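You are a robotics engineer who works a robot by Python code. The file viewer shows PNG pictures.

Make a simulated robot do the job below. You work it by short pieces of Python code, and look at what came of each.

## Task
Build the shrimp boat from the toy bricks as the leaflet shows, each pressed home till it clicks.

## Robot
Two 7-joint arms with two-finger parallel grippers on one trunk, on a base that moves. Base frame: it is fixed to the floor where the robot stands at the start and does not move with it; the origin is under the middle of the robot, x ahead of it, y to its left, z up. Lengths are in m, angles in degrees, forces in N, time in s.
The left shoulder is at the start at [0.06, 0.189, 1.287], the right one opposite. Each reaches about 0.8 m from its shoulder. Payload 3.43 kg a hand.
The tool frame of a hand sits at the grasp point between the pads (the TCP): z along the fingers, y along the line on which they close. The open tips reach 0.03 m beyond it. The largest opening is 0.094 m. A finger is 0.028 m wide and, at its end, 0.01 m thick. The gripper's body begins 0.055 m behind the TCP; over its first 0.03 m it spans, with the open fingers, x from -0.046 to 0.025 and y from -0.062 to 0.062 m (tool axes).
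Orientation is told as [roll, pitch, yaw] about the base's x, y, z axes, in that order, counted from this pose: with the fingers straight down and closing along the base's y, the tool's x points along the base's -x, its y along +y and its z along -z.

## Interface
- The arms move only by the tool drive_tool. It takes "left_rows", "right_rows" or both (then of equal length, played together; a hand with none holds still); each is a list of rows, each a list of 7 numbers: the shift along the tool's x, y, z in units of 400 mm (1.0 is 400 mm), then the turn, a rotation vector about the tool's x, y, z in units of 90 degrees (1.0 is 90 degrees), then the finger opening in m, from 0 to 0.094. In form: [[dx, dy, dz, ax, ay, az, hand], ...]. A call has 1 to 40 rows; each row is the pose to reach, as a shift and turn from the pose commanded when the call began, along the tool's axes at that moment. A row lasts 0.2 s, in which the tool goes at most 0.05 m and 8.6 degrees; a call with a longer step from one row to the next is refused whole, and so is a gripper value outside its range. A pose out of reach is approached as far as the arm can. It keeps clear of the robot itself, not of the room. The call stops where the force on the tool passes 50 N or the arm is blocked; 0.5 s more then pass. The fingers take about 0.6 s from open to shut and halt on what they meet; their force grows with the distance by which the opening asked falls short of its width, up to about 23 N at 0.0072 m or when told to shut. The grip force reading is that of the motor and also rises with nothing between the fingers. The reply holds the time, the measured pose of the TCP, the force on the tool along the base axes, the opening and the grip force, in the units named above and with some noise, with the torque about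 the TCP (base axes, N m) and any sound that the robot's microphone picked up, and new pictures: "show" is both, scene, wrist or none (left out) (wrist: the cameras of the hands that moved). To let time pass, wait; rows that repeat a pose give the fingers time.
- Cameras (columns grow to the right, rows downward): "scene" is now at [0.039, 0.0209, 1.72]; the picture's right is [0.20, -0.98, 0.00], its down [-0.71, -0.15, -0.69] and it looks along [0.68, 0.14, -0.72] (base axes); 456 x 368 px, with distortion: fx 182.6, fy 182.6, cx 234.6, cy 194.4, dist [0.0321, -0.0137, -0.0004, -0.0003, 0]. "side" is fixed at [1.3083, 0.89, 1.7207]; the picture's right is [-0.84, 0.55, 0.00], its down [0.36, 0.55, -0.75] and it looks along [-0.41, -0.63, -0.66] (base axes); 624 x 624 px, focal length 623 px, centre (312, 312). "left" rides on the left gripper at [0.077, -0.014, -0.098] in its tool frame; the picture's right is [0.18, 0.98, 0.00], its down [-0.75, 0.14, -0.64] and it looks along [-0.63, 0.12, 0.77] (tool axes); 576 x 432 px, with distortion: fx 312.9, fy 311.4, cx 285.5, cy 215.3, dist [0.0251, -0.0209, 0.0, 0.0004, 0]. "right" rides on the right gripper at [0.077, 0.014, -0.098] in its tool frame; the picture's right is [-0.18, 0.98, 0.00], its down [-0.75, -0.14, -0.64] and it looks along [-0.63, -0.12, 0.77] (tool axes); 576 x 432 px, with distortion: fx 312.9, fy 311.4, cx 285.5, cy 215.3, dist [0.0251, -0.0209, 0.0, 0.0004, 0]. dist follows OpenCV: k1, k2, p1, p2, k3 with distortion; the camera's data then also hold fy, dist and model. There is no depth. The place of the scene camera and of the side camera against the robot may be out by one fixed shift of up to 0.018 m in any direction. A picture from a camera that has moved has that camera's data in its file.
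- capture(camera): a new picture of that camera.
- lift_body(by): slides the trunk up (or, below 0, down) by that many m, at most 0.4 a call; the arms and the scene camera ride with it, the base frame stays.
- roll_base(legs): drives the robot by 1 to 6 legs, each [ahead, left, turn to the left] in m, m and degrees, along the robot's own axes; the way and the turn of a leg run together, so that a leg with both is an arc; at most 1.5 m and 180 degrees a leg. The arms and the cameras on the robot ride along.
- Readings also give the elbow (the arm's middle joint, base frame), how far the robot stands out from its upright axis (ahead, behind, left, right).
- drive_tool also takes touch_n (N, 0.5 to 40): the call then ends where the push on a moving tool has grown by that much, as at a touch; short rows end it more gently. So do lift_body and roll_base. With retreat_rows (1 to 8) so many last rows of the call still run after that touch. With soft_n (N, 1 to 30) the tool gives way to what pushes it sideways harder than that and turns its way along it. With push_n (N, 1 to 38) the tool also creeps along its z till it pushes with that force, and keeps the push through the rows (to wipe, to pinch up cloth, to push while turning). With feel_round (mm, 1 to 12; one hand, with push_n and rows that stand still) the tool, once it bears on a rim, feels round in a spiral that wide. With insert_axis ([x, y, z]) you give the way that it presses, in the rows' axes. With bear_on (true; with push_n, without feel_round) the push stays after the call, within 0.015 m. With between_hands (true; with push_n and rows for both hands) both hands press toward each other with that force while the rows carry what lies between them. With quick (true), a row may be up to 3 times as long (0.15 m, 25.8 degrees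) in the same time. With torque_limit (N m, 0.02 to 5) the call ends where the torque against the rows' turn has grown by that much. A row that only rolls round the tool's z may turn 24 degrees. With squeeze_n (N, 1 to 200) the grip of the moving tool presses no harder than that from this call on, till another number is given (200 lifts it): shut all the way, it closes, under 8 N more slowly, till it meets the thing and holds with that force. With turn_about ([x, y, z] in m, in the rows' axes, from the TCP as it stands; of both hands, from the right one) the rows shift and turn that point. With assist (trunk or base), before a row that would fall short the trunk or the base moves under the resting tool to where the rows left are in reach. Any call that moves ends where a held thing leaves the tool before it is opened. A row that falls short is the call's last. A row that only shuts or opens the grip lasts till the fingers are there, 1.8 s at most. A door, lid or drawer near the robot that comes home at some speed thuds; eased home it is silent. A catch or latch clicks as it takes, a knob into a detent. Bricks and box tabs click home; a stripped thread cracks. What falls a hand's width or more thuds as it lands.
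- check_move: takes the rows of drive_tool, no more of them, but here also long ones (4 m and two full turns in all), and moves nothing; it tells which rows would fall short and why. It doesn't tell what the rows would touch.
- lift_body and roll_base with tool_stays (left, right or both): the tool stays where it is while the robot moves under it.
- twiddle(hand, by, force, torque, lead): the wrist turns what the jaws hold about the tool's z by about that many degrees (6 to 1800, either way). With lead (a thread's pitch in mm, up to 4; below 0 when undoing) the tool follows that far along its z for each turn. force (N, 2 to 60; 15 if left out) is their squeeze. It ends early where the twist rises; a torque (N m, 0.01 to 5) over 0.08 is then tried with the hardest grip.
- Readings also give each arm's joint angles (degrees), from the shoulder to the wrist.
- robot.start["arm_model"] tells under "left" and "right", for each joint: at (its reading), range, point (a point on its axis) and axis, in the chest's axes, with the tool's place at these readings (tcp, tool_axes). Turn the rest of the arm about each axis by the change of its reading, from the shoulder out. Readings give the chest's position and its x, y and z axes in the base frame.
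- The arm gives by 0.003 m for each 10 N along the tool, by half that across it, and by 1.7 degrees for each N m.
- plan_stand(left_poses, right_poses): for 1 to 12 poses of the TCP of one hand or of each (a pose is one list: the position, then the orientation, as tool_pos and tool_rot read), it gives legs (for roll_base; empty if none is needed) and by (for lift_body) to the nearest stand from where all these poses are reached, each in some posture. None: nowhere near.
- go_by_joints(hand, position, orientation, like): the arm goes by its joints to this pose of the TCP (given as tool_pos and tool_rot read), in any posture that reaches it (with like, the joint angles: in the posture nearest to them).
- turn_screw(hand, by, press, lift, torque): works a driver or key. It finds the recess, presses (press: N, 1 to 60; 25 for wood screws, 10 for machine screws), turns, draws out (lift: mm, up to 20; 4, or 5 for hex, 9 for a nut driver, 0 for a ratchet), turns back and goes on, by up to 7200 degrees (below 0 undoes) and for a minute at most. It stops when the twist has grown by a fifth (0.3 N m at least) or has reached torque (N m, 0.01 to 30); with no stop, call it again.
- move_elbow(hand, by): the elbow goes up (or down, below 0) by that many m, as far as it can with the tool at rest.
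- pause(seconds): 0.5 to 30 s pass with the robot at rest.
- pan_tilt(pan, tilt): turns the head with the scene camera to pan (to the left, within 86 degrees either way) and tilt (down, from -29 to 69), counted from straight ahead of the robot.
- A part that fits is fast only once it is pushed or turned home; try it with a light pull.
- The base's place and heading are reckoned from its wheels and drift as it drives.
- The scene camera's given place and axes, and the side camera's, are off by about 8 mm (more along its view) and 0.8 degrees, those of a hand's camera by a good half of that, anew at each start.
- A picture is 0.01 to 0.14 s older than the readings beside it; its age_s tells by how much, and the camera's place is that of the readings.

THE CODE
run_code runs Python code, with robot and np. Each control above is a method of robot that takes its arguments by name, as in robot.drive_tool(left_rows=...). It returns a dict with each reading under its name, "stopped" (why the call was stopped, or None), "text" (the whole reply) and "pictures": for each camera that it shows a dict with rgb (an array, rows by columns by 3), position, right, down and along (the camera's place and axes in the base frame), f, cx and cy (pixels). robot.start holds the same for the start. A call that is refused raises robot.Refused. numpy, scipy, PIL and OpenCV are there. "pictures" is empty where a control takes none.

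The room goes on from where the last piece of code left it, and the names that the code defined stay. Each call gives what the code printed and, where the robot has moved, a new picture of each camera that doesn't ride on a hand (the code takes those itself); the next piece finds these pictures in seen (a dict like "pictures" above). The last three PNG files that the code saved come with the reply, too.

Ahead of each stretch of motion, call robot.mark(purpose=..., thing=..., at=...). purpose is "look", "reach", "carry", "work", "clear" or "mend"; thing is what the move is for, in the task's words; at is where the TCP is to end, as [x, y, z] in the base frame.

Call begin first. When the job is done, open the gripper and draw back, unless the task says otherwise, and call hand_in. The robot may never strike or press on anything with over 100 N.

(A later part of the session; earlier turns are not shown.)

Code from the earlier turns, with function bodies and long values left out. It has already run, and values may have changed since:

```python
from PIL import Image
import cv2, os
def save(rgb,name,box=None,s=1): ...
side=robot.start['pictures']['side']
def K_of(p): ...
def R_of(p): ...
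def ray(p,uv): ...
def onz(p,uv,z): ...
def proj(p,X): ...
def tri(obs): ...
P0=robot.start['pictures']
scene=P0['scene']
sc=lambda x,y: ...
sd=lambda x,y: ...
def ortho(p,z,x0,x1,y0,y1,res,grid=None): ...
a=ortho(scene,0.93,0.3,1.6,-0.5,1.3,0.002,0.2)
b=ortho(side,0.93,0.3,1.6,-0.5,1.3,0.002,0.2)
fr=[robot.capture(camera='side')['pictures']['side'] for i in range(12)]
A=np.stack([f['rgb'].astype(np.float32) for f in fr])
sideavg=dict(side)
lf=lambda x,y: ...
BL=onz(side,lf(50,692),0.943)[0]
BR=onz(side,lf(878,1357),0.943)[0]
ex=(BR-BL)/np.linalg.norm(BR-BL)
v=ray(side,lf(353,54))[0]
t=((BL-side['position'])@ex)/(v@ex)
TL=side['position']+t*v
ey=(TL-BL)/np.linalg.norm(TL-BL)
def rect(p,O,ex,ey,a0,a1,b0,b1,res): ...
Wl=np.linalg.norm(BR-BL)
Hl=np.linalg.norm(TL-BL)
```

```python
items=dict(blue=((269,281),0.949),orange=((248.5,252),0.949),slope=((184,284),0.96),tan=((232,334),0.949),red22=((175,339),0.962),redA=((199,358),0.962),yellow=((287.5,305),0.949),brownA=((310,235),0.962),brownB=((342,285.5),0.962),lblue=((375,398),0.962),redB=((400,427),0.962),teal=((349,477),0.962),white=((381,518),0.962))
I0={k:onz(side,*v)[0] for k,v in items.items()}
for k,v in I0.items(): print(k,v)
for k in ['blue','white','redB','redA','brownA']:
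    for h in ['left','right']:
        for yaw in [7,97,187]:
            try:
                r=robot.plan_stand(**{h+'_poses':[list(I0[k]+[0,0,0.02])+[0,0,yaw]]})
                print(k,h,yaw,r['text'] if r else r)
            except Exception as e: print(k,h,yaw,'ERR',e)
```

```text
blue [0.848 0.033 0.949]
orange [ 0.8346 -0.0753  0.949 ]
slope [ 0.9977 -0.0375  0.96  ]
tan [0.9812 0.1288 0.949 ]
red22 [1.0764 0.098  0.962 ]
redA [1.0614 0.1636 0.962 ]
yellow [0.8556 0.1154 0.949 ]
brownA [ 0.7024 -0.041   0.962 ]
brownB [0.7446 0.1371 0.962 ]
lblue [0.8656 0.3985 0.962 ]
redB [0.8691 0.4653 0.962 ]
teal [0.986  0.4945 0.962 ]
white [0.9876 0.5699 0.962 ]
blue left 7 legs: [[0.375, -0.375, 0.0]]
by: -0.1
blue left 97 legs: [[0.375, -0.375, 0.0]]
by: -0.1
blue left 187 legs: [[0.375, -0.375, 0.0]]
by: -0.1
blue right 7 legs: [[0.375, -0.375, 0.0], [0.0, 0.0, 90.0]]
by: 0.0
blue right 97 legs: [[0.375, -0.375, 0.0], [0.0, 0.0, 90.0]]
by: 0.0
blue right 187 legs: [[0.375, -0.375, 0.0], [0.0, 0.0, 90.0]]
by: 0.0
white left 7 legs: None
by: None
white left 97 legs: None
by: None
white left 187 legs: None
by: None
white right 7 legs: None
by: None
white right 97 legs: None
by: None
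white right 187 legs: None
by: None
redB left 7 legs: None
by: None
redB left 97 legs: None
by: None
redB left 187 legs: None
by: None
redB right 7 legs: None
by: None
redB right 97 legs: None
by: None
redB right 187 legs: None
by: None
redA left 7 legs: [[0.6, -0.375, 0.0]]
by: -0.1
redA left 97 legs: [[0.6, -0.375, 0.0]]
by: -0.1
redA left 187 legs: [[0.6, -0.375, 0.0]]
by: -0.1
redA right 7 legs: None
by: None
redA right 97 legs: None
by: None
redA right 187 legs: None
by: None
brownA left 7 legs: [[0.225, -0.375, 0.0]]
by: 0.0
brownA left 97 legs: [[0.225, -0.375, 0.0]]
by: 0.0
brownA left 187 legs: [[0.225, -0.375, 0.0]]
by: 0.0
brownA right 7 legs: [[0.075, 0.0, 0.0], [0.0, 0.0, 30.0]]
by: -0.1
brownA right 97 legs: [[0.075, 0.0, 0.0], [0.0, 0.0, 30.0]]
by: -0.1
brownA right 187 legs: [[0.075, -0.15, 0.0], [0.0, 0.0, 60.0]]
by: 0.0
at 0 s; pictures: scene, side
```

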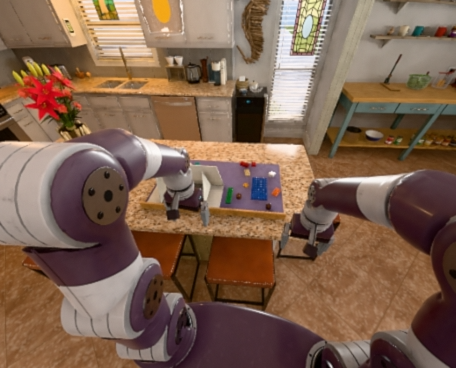

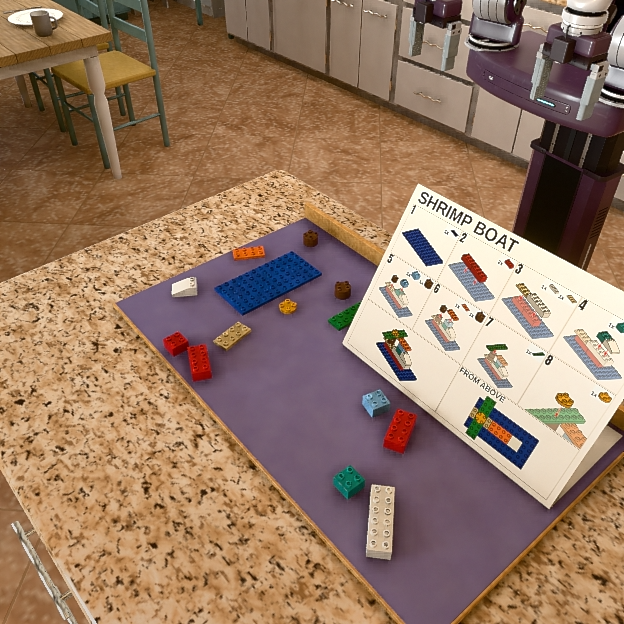

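```python
robot.mark(purpose='look',thing='way round the island',at=[0.3314,-0.1148,1.2383])
r=robot.pan_tilt(pan=-40,tilt=50)
print(r['text'])
sc1=r['pictures']['scene']
save(sc1['rgb'],'scene.png',s=3)
save(ortho(sc1,0,-1,3.5,-3.3,1.2,0.004,0.5),'floor.png')
save(ortho(P0['right'],0,0.2,1.7,-1.2,0.6,0.0015,0.2),'floor2.png')
```

```text
time: 1.6
left_tool_pos: [0.3401, 0.2344, 1.2638]
left_tool_rot: [0.0, 0.1, 0.0]
left_contact_force: [1.0, -0.4, 0.6]
left_torque: [0.0, 0.01, -0.01]
left_finger_gap: 0.0939
left_finger_force: 0.0
left_joint angles: [9.4, 3.0, -2.1, 125.6, 0.0, 53.5, -9.4]
left_elbow: [0.1054, 0.1956, 1.6049]
right_tool_pos: [0.3313, -0.1147, 1.2387]
right_tool_rot: [-0.1, 0.1, 0.0]
right_contact_force: [0.5, -0.4, 0.3]
right_torque: [0.0, 0.02, 0.01]
right_finger_gap: 0.0939
right_finger_force: 0.0
right_joint angles: [-15.3, 0.3, 6.8, 124.8, 0.0, 48.2, 15.3]
right_elbow: [0.1133, -0.1714, 1.5993]
trunk travel left (down, up): [-0.859, 0.131]
robot x, y, heading: [-0.0, 0.0027, 0.1]
stands out: [0.387, 0.23, 0.297, 0.269]
chest position: [0.0008, 0.0001, 1.2866]
chest axes: [[1.0, 0.0, -0.0007], [0.0, 1.0, -0.0003], [0.0007, 0.0003, 1.0]]
head pan, tilt: [-40.0, 49.9]
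at 2 s; pictures: scene, side, scene.png, floor.png, floor2.png
```

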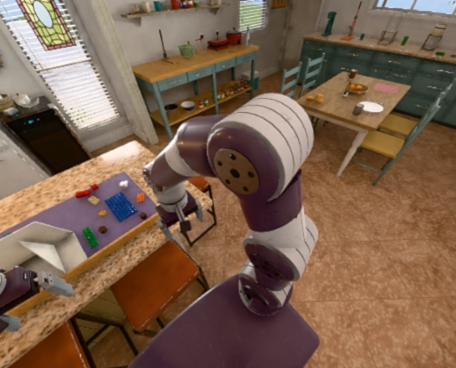

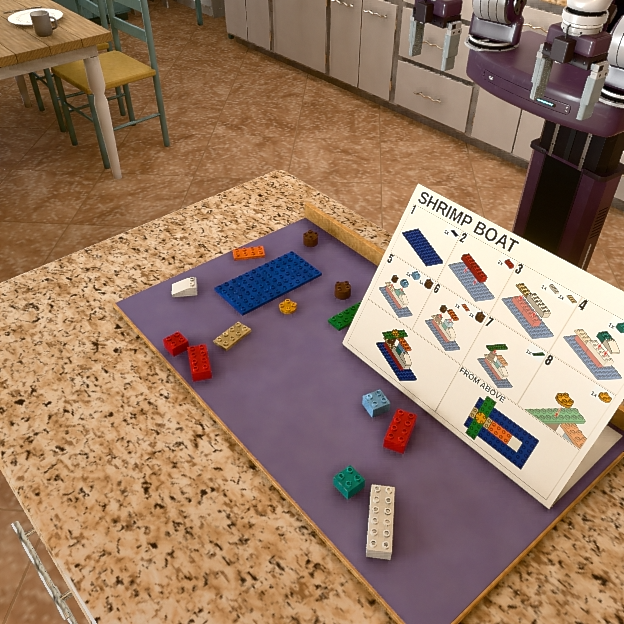

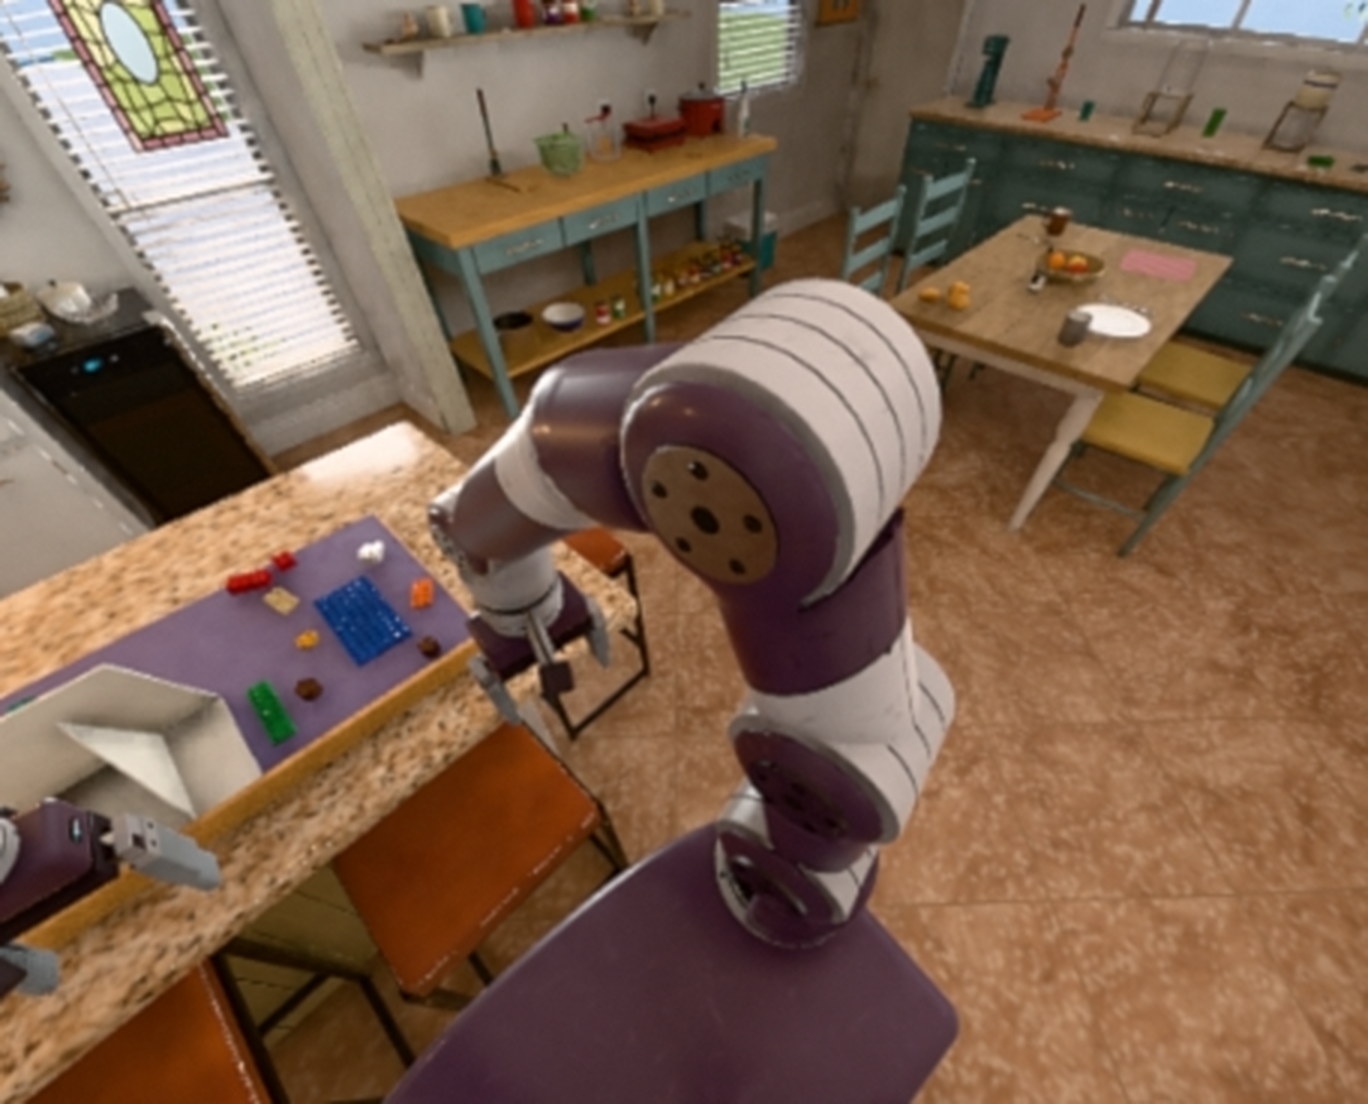

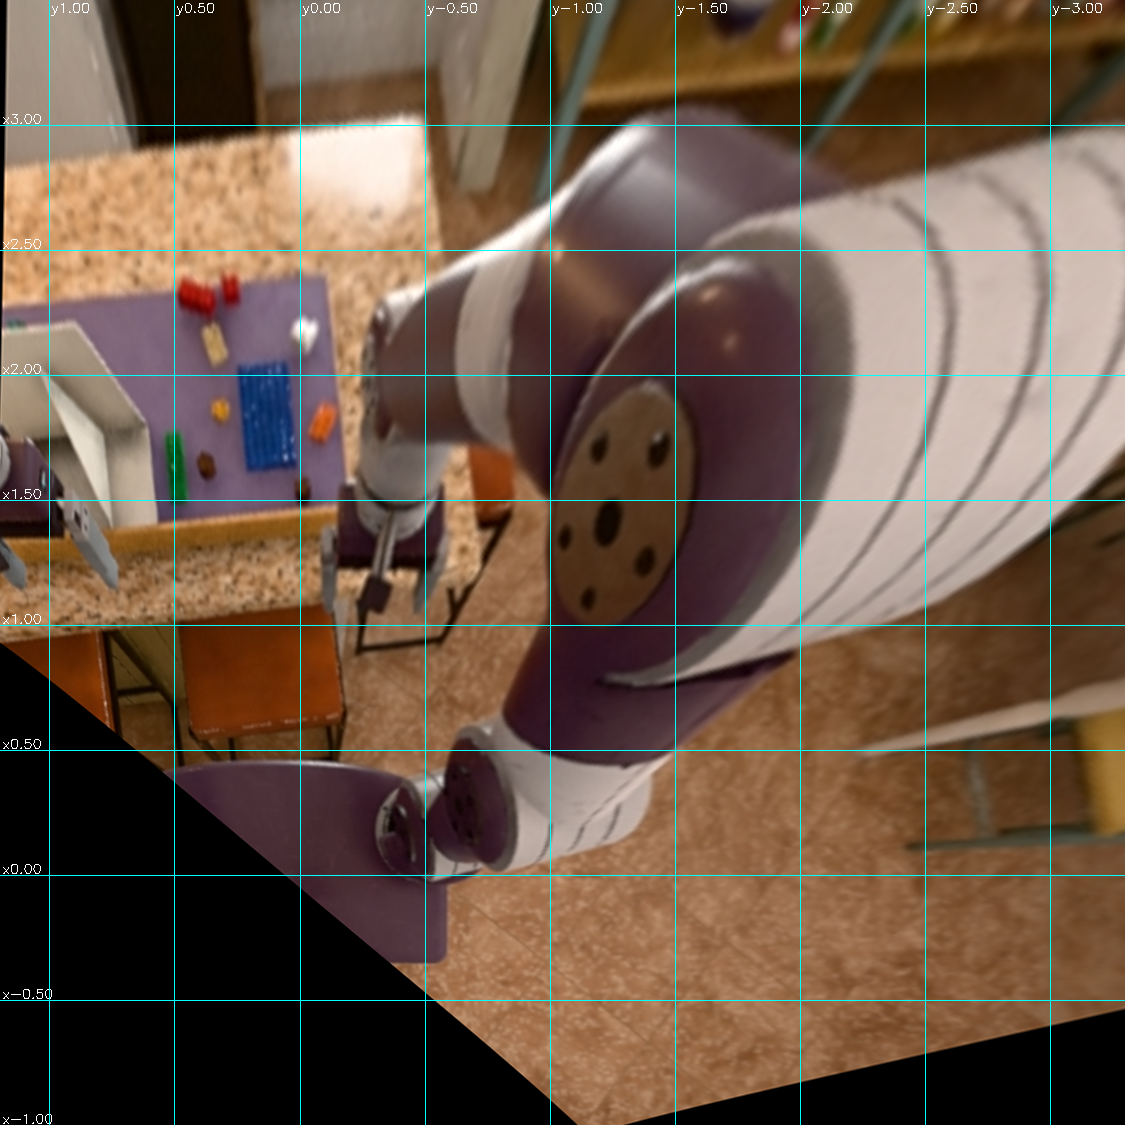

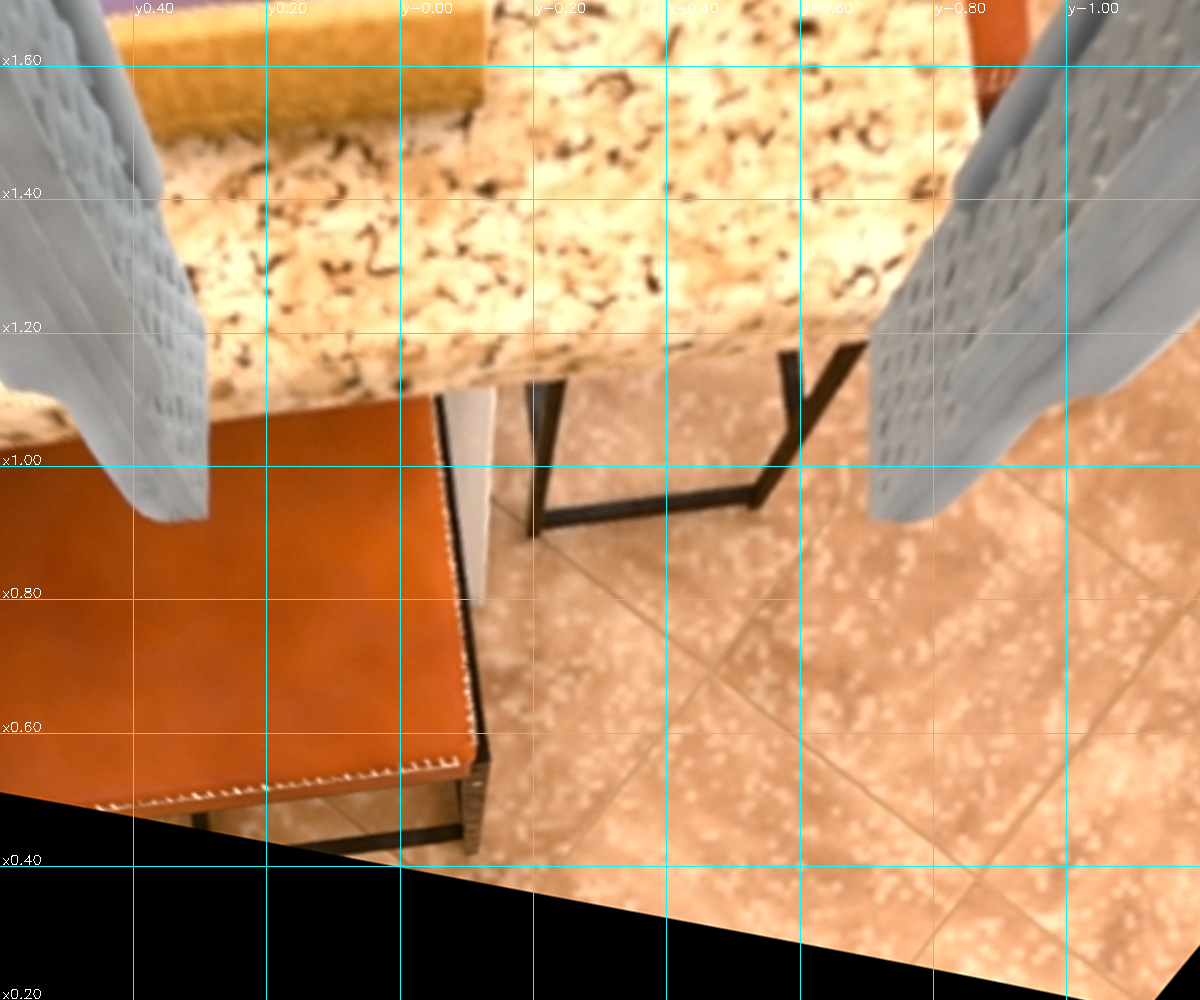

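```python
TH=np.radians(6.5);EU=np.array([np.cos(TH),np.sin(TH),0]);EV=np.array([-np.sin(TH),np.cos(TH),0]);EZ=np.array([0,0,1.])
def uv(p): p=np.array(p,float);return np.array([p[:2]@EU[:2],p[:2]@EV[:2]])
def xy(u,v,z=0): return u*EU+v*EV+z*EZ
def leg(a,b):
    th=np.radians(a[2]);d=np.array(b[:2],float)-np.array(a[:2],float)
    l=np.array([np.cos(th)*d[0]+np.sin(th)*d[1],-np.sin(th)*d[0]+np.cos(th)*d[1]])
    w=np.radians(b[2]-a[2])
    if abs(w)>1e-6:
        V=np.array([[np.sin(w),-(1-np.cos(w))],[1-np.cos(w),np.sin(w)]])/w;l=np.linalg.solve(V,l)
    return [float(l[0]),float(l[1]),float(b[2]-a[2])]
def Rz(a):
    a=np.radians(a);return np.array([[np.cos(a),-np.sin(a),0],[np.sin(a),np.cos(a),0],[0,0,1.]])
S=r
def tcp_after(pose,hand='left'):
    b=S['robot x, y, heading'];p=np.array(S[hand+'_tool_pos'])-[b[0],b[1],0]
    return [float(x) for x in Rz(pose[2]-b[2])@p+[pose[0],pose[1],0]]
def roll(wps,purpose,thing,**kw):
    global S
    cur=list(S['robot x, y, heading']);L=[]
    for w in wps: L.append(leg(cur,w));cur=w
    robot.mark(purpose=purpose,thing=thing,at=tcp_after(wps[-1]))
    S=robot.roll_base(legs=L,**kw);print(np.round(L,3),S['stopped'],S['time'],S['robot x, y, heading'],S['stands out'],S['chest position'])
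    return S
r=roll([(0.03,-0.5,0),(0.55,-1.40,6.5)],'reach','bricks in front of the leaflet')
sd1=robot.capture(camera='side')['pictures']['side'];sc2=r['pictures']['scene']
save(sd1['rgb'],'side.png',(0,0,330,300),4)
save(ortho(sc2,0,0,3.5,-3.3,1.2,0.004,0.5),'floor.png')
save(ortho(sd1,0.25,0,1.1,-1.9,-0.9,0.001,0.1),'floor2.png')
```

```text
[[ 0.03  -0.503 -0.1  ]
 [ 0.468 -0.929  6.5  ]] None 9.6 [0.5473, -1.3701, 5.9] [0.386, 0.263, 0.298, 0.268] [0.5473, -1.3688, 1.2868]
at 10 s; pictures: scene, side, side.png, floor.png, floor2.png
```

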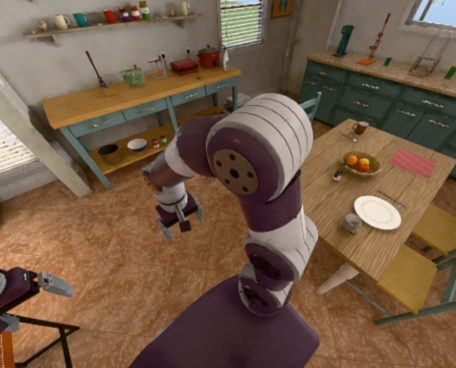

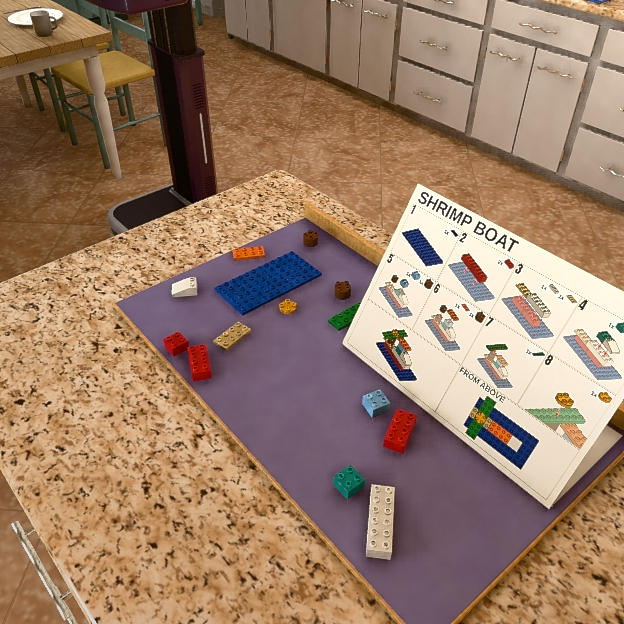

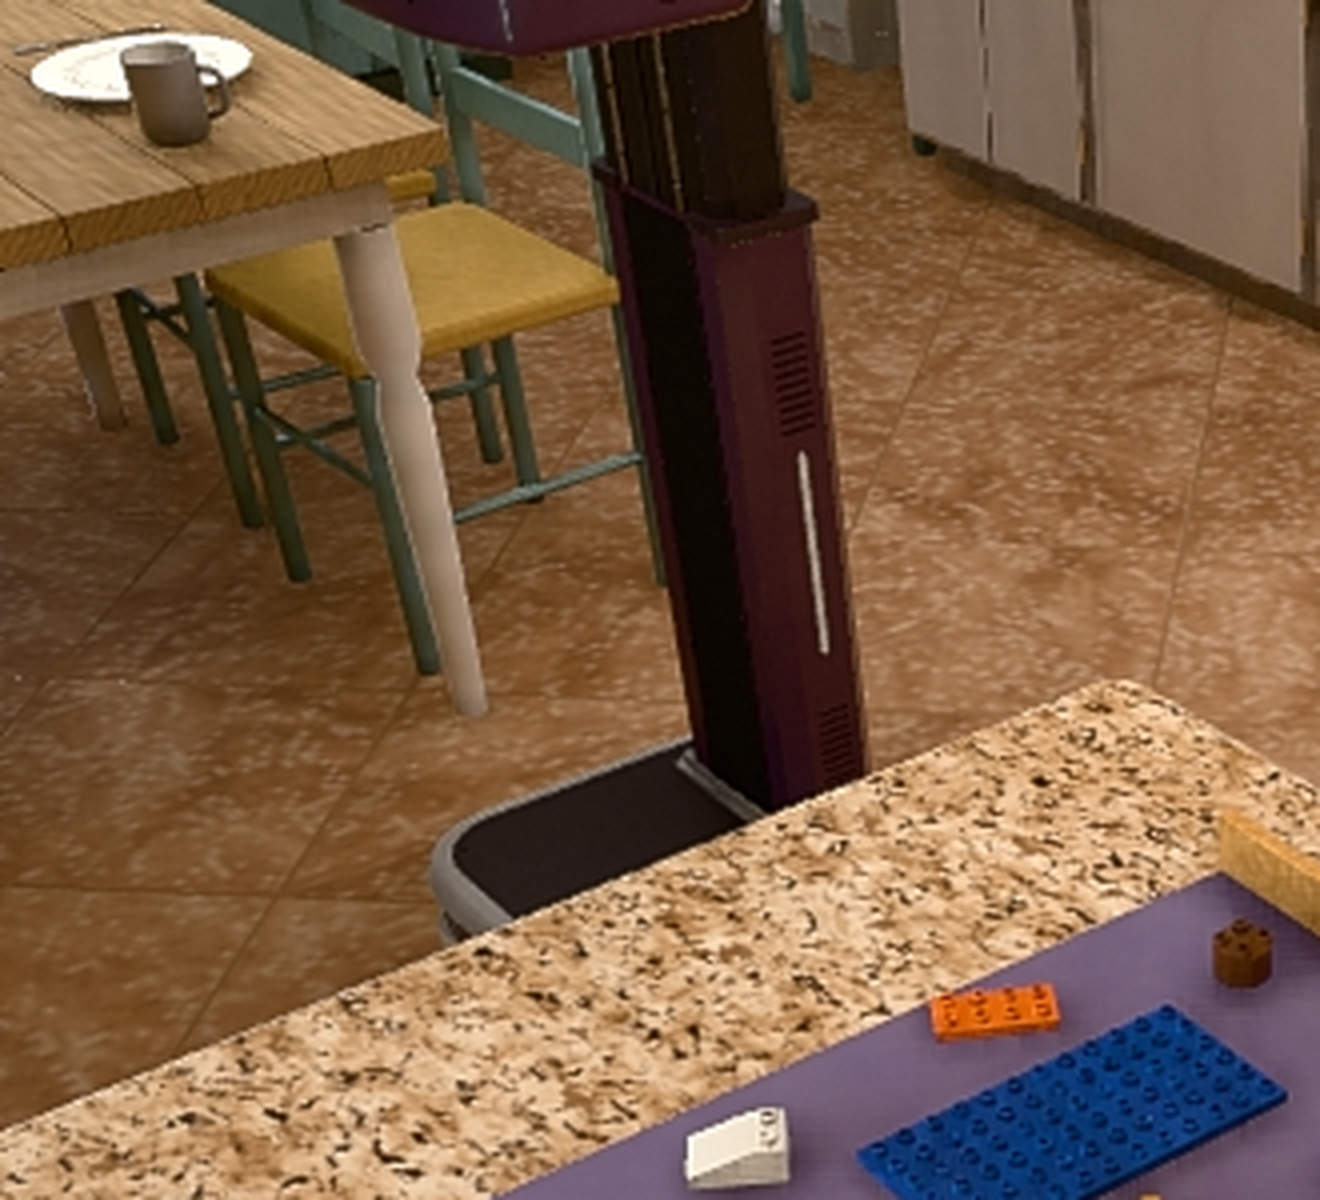

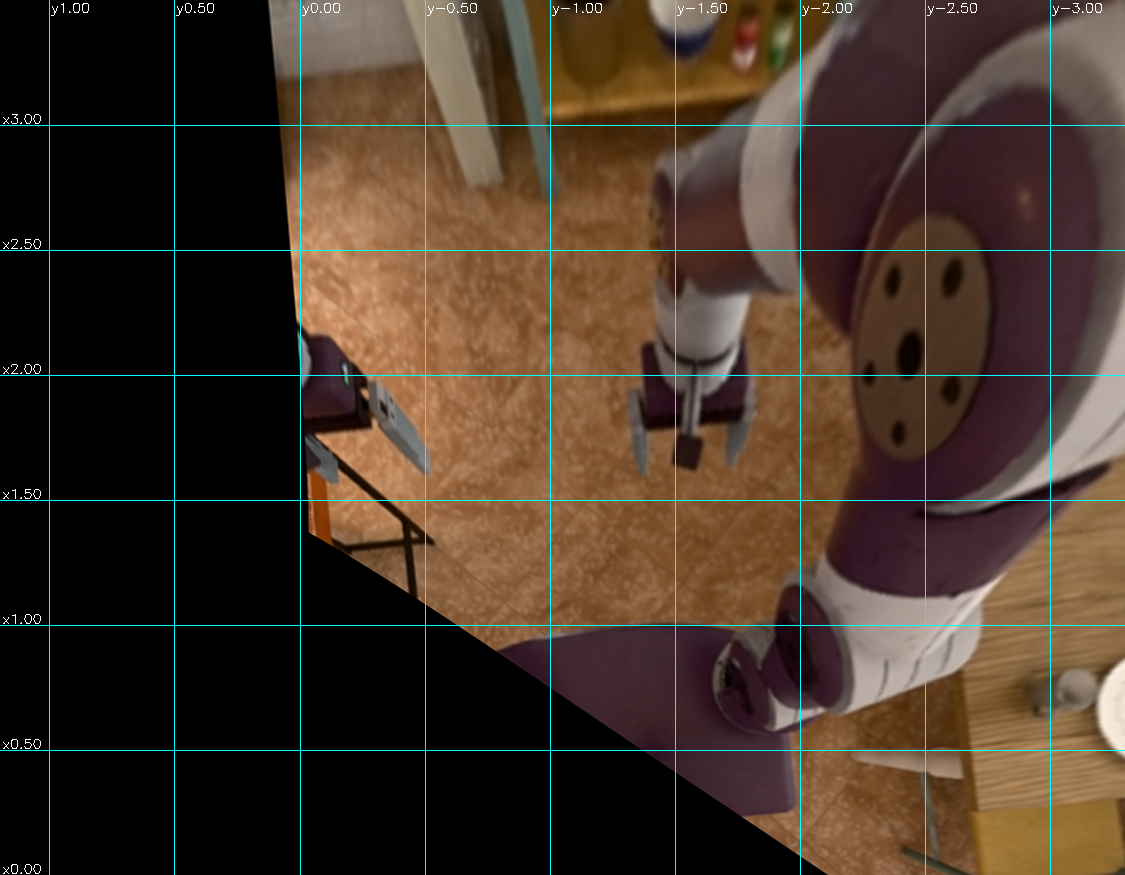

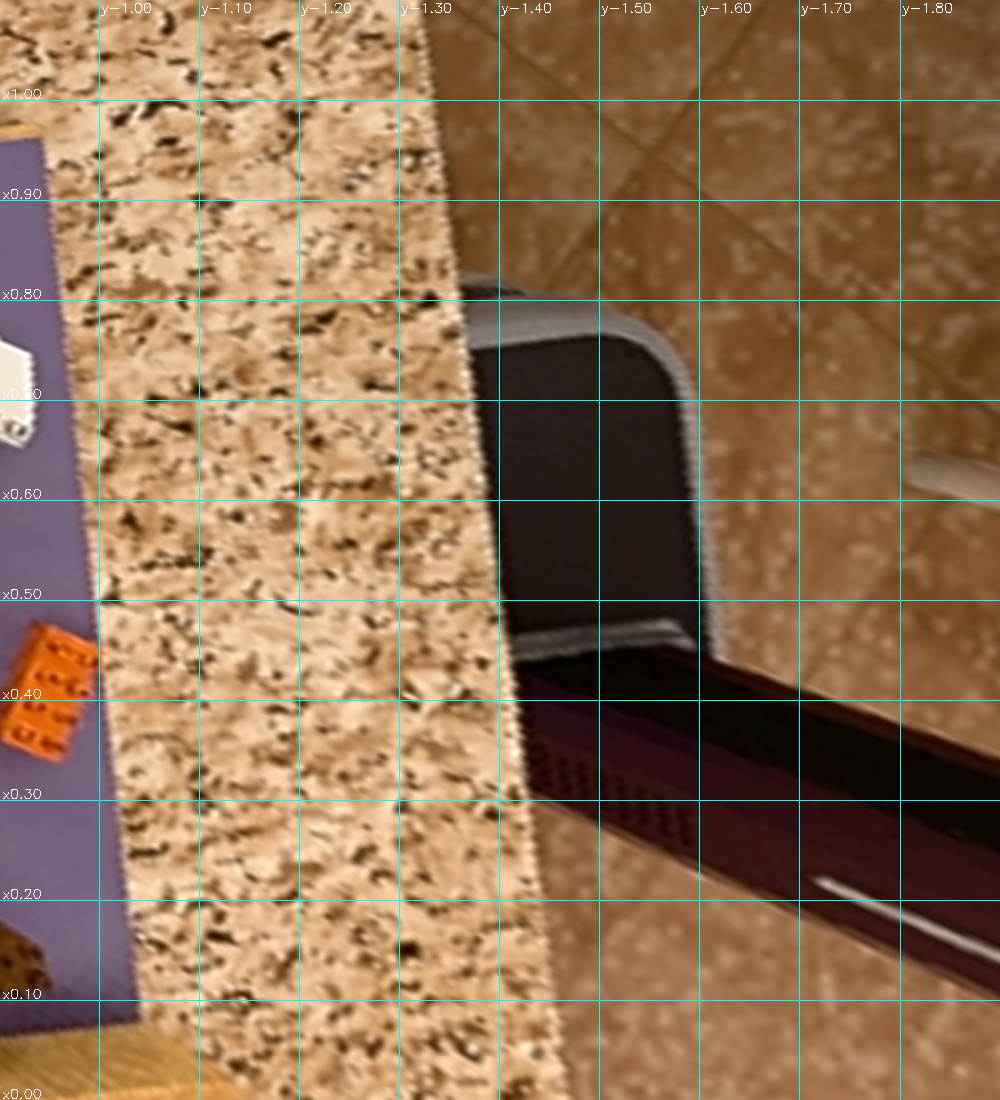

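```python
def inrobot(p,b):
    q=dict(p);R=Rz(-b[2]);q['position']=R@(p['position']-[b[0],b[1],0])
    for k in ['right','down','along']: q[k]=R@p[k]
    return q
a=inrobot(sideavg,(0,0.0027,0.1));b=inrobot(sd1,S['robot x, y, heading'])
def draw(p,lines,box,s,col=(0,255,0)):
    im=np.array(Image.fromarray(np.clip(p['rgb'],0,255).astype(np.uint8)).crop(box).resize((int((box[2]-box[0])*s),int((box[3]-box[1])*s)),Image.LANCZOS))
    for L in lines:
        q=(proj(p,L)+.5-box[:2])*s-.5
        cv2.polylines(im,[np.round(q*16).astype(np.int32)],False,col,1,cv2.LINE_AA,4)
    return im
rc=lambda x0,x1,w,z:np.array([[x0,-w,z],[x1,-w,z],[x1,w,z],[x0,w,z],[x0,-w,z]])
Ls=[rc(-.18,-.05,.10,z) for z in (.3,.6,.9,.97)]+[rc(-.23,.23,.19,.28)]
g=lambda im:(255*(im/255.)**0.6).astype(np.uint8)
save(np.hstack([g(draw(a,Ls,(440,0,624,300),4)),g(draw(b,Ls,(80,0,264,300),4))]),'side.png')
```

```text
at 10 s; pictures: side.png
```

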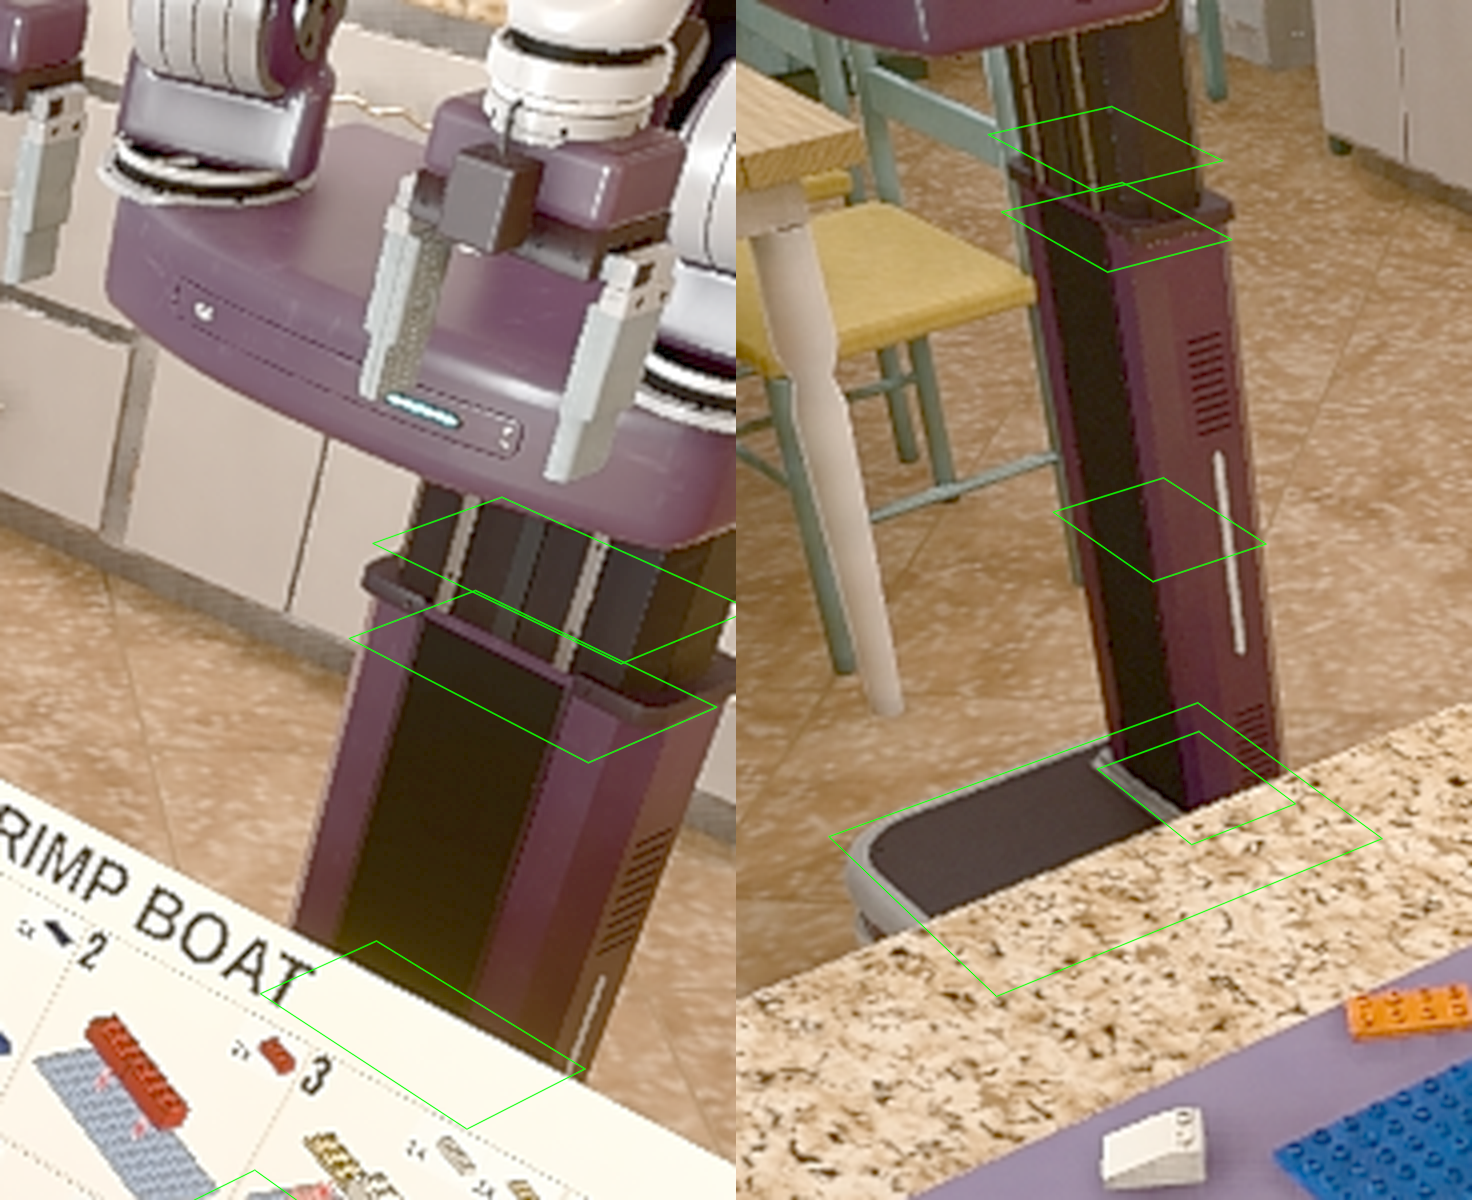

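```python
robot.mark(purpose='look',thing='way round the island',at=[float(x) for x in S['left_tool_pos']])
S=robot.pan_tilt(pan=55,tilt=50);sc3=S['pictures']['scene']
w1=xy(0.88,-1.42);w2=xy(1.82,-0.48)
r=roll([(w1[0],w1[1],6.5),(w2[0],w2[1],96.5)],'reach','bricks in front of the leaflet')
sc4=r['pictures']['scene'];l1=robot.capture(camera='left')['pictures']['left']
def isl(p): return inrobot(p,(0,0,6.5))
save(sc4['rgb'],'scene.png',s=3)
save(l1['rgb'],'l.png',s=2)
save(sc3['rgb'],'scene3.png',s=3)
```

```text
[[ 0.491  0.006  0.6  ]
 [ 1.477 -0.    90.   ]] None 22.0 [1.8275, -0.2775, 96.1] [0.386, 0.263, 0.297, 0.269] [1.8286, -0.275, 1.286]
at 22 s; pictures: scene, side, scene.png, l.png, scene3.png
```

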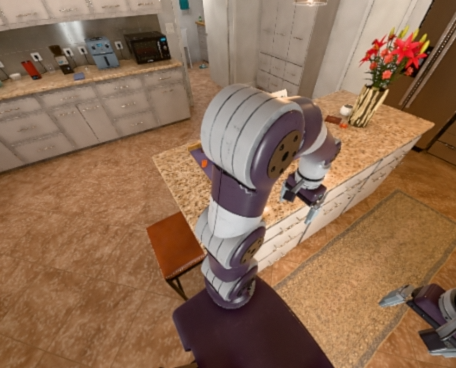

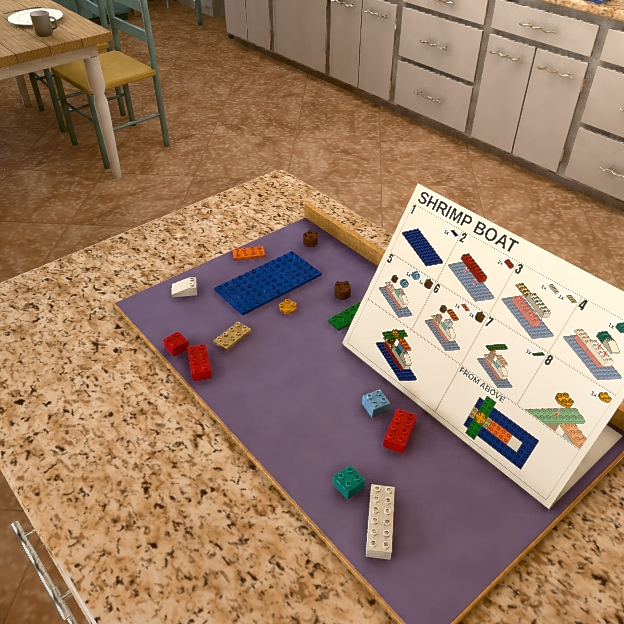

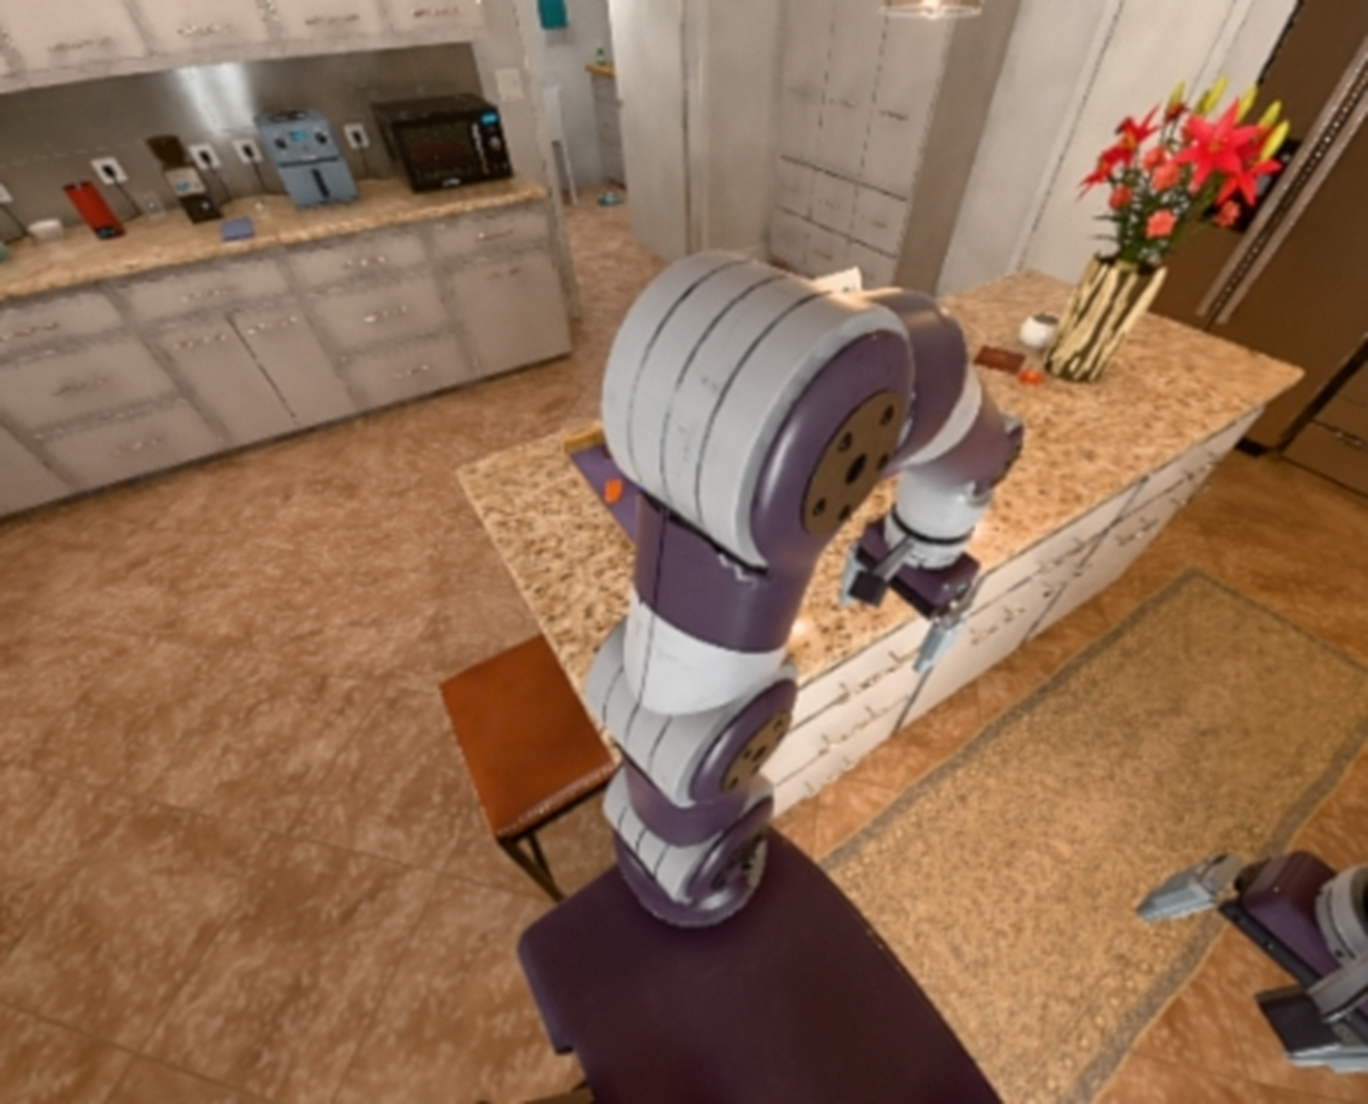

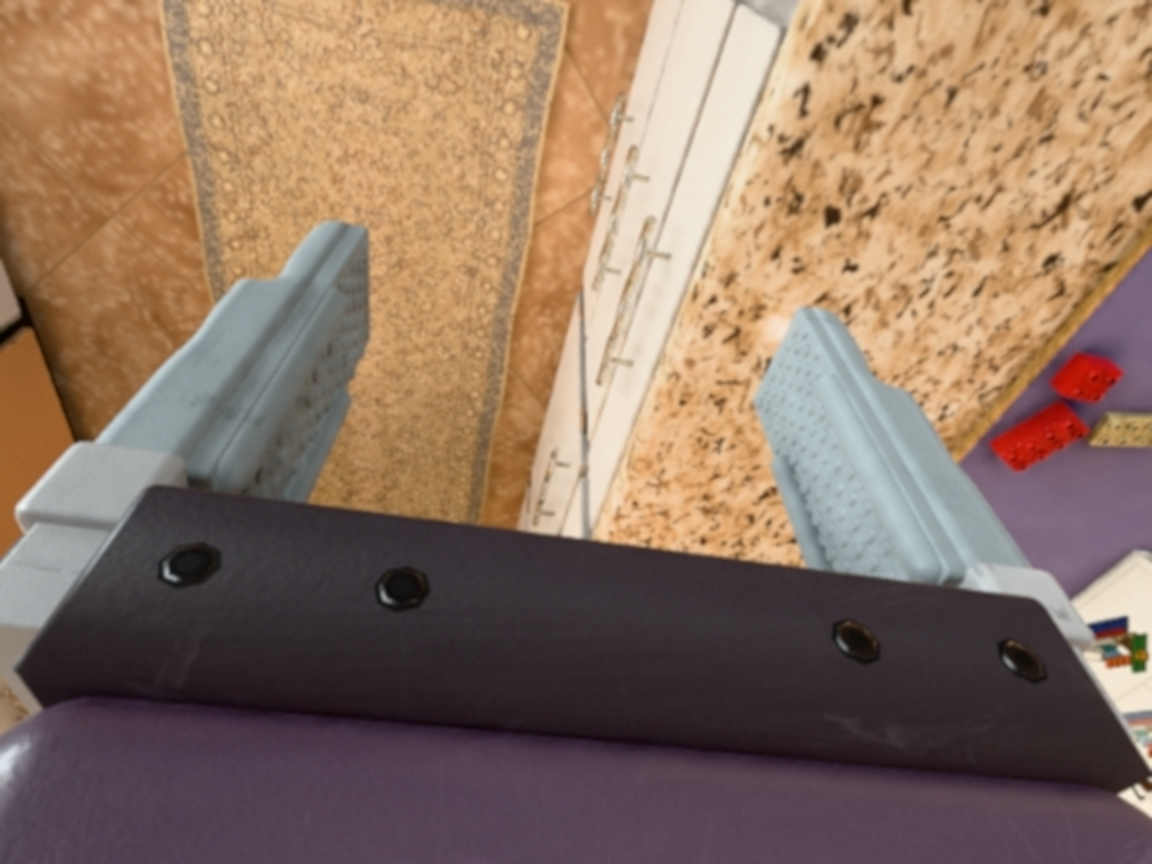

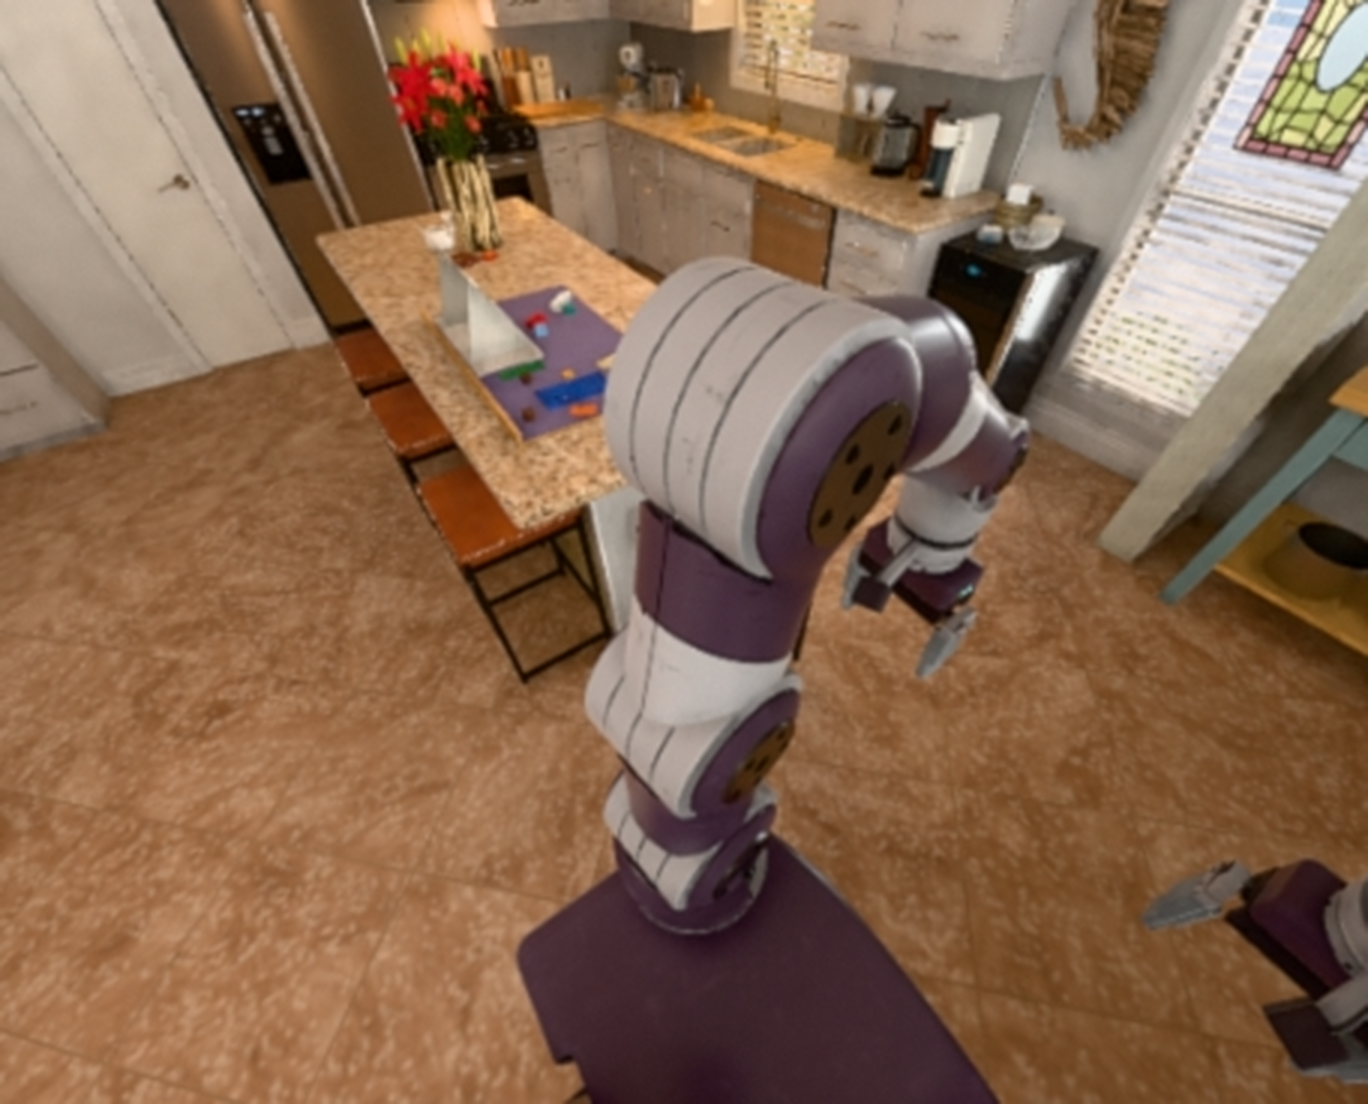

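```python
L=isl(l1)
h=lambda x,y:(x/2-.5,y/2-.5)
print('red22',onz(L,h(1095,378),.962),uv(I0['red22']))
print('redA',onz(L,h(1047,438),.962),uv(I0['redA']))
print('top edge',onz(L,[h(803,0),h(705,262),h(600,535)],.93))
print('cab bottom',onz(L,[h(655,0),h(588,255),h(520,525)],.1))
print('handle top',[onz(L,[h(648,220),h(600,382)],z) for z in (.75,.8)])
print('handle low',[onz(L,[h(620,100),h(593,212)],z) for z in (.2,.3)])
print('handle low foot',[onz(L,[h(632,118),h(610,197)],z) for z in (.2,.3)])
print('handle top foot',[onz(L,[h(669,256),h(630,363)],z) for z in (.75,.8)])
print('cam',L['position'],uv(S['robot x, y, heading']))
print('lamp',tri([(scene,(162,33)),(sc4,(310,4))]))
print('side handle',onz(isl(side),[(14,522),(78,622)],.8), 'side edge',onz(isl(side),[(0,465),(92,622)],.93))
save(np.vstack([ortho(L,0.93,0.8,1.9,-0.6,0.8,0.0015,0.1),ortho(isl(sc4),0.93,0.8,1.9,-0.6,0.8,0.0015,0.1)]),'top.png')
```

```text
red22 [[ 1.1231 -0.0159  0.962 ]] [ 1.0806 -0.0244]
redA [[1.1196 0.0455 0.962 ]] [1.0731 0.0424]
top edge [[ 1.4334 -0.2021  0.93  ]
 [ 1.438  -0.0405  0.93  ]
 [ 1.4503  0.2704  0.93  ]]
cab bottom [[ 1.4154 -0.1272  0.1   ]
 [ 1.4369  0.3298  0.1   ]
 [ 1.4695  1.2072  0.1   ]]
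handle top [array([[1.4533, 0.0011, 0.75  ],
       [1.459 , 0.2022, 0.75  ]]), array([[ 1.4627, -0.0168,  0.8   ],
       [ 1.4679,  0.1679,  0.8   ]])]
handle low [array([[1.4484, 0.0093, 0.2   ],
       [1.4548, 0.2017, 0.2   ]]), array([[ 1.4587, -0.0102,  0.3   ],
       [ 1.4645,  0.1656,  0.3   ]])]
handle low foot [array([[1.4221, 0.0325, 0.2   ],
       [1.4297, 0.169 , 0.2   ]]), array([[1.4347, 0.011 , 0.3   ],
       [1.4416, 0.1357, 0.3   ]])]
handle top foot [array([[1.4223, 0.0337, 0.75  ],
       [1.4302, 0.1693, 0.75  ]]), array([[1.4342, 0.0132, 0.8   ],
       [1.4415, 0.1376, 0.8   ]])]
cam [ 1.5683 -0.2182  1.3626] [ 1.7843 -0.4826]
lamp (array([0.9431, 0.5074, 1.6286]), [np.float64(0.0027011683350517423), np.float64(0.0027011683350519106)])
side handle [[1.4312 0.0196 0.8   ]
 [1.4178 0.2342 0.8   ]] side edge [[1.409  0.0138 0.93  ]
 [1.4022 0.316  0.93  ]]
at 22 s; pictures: top.png
```

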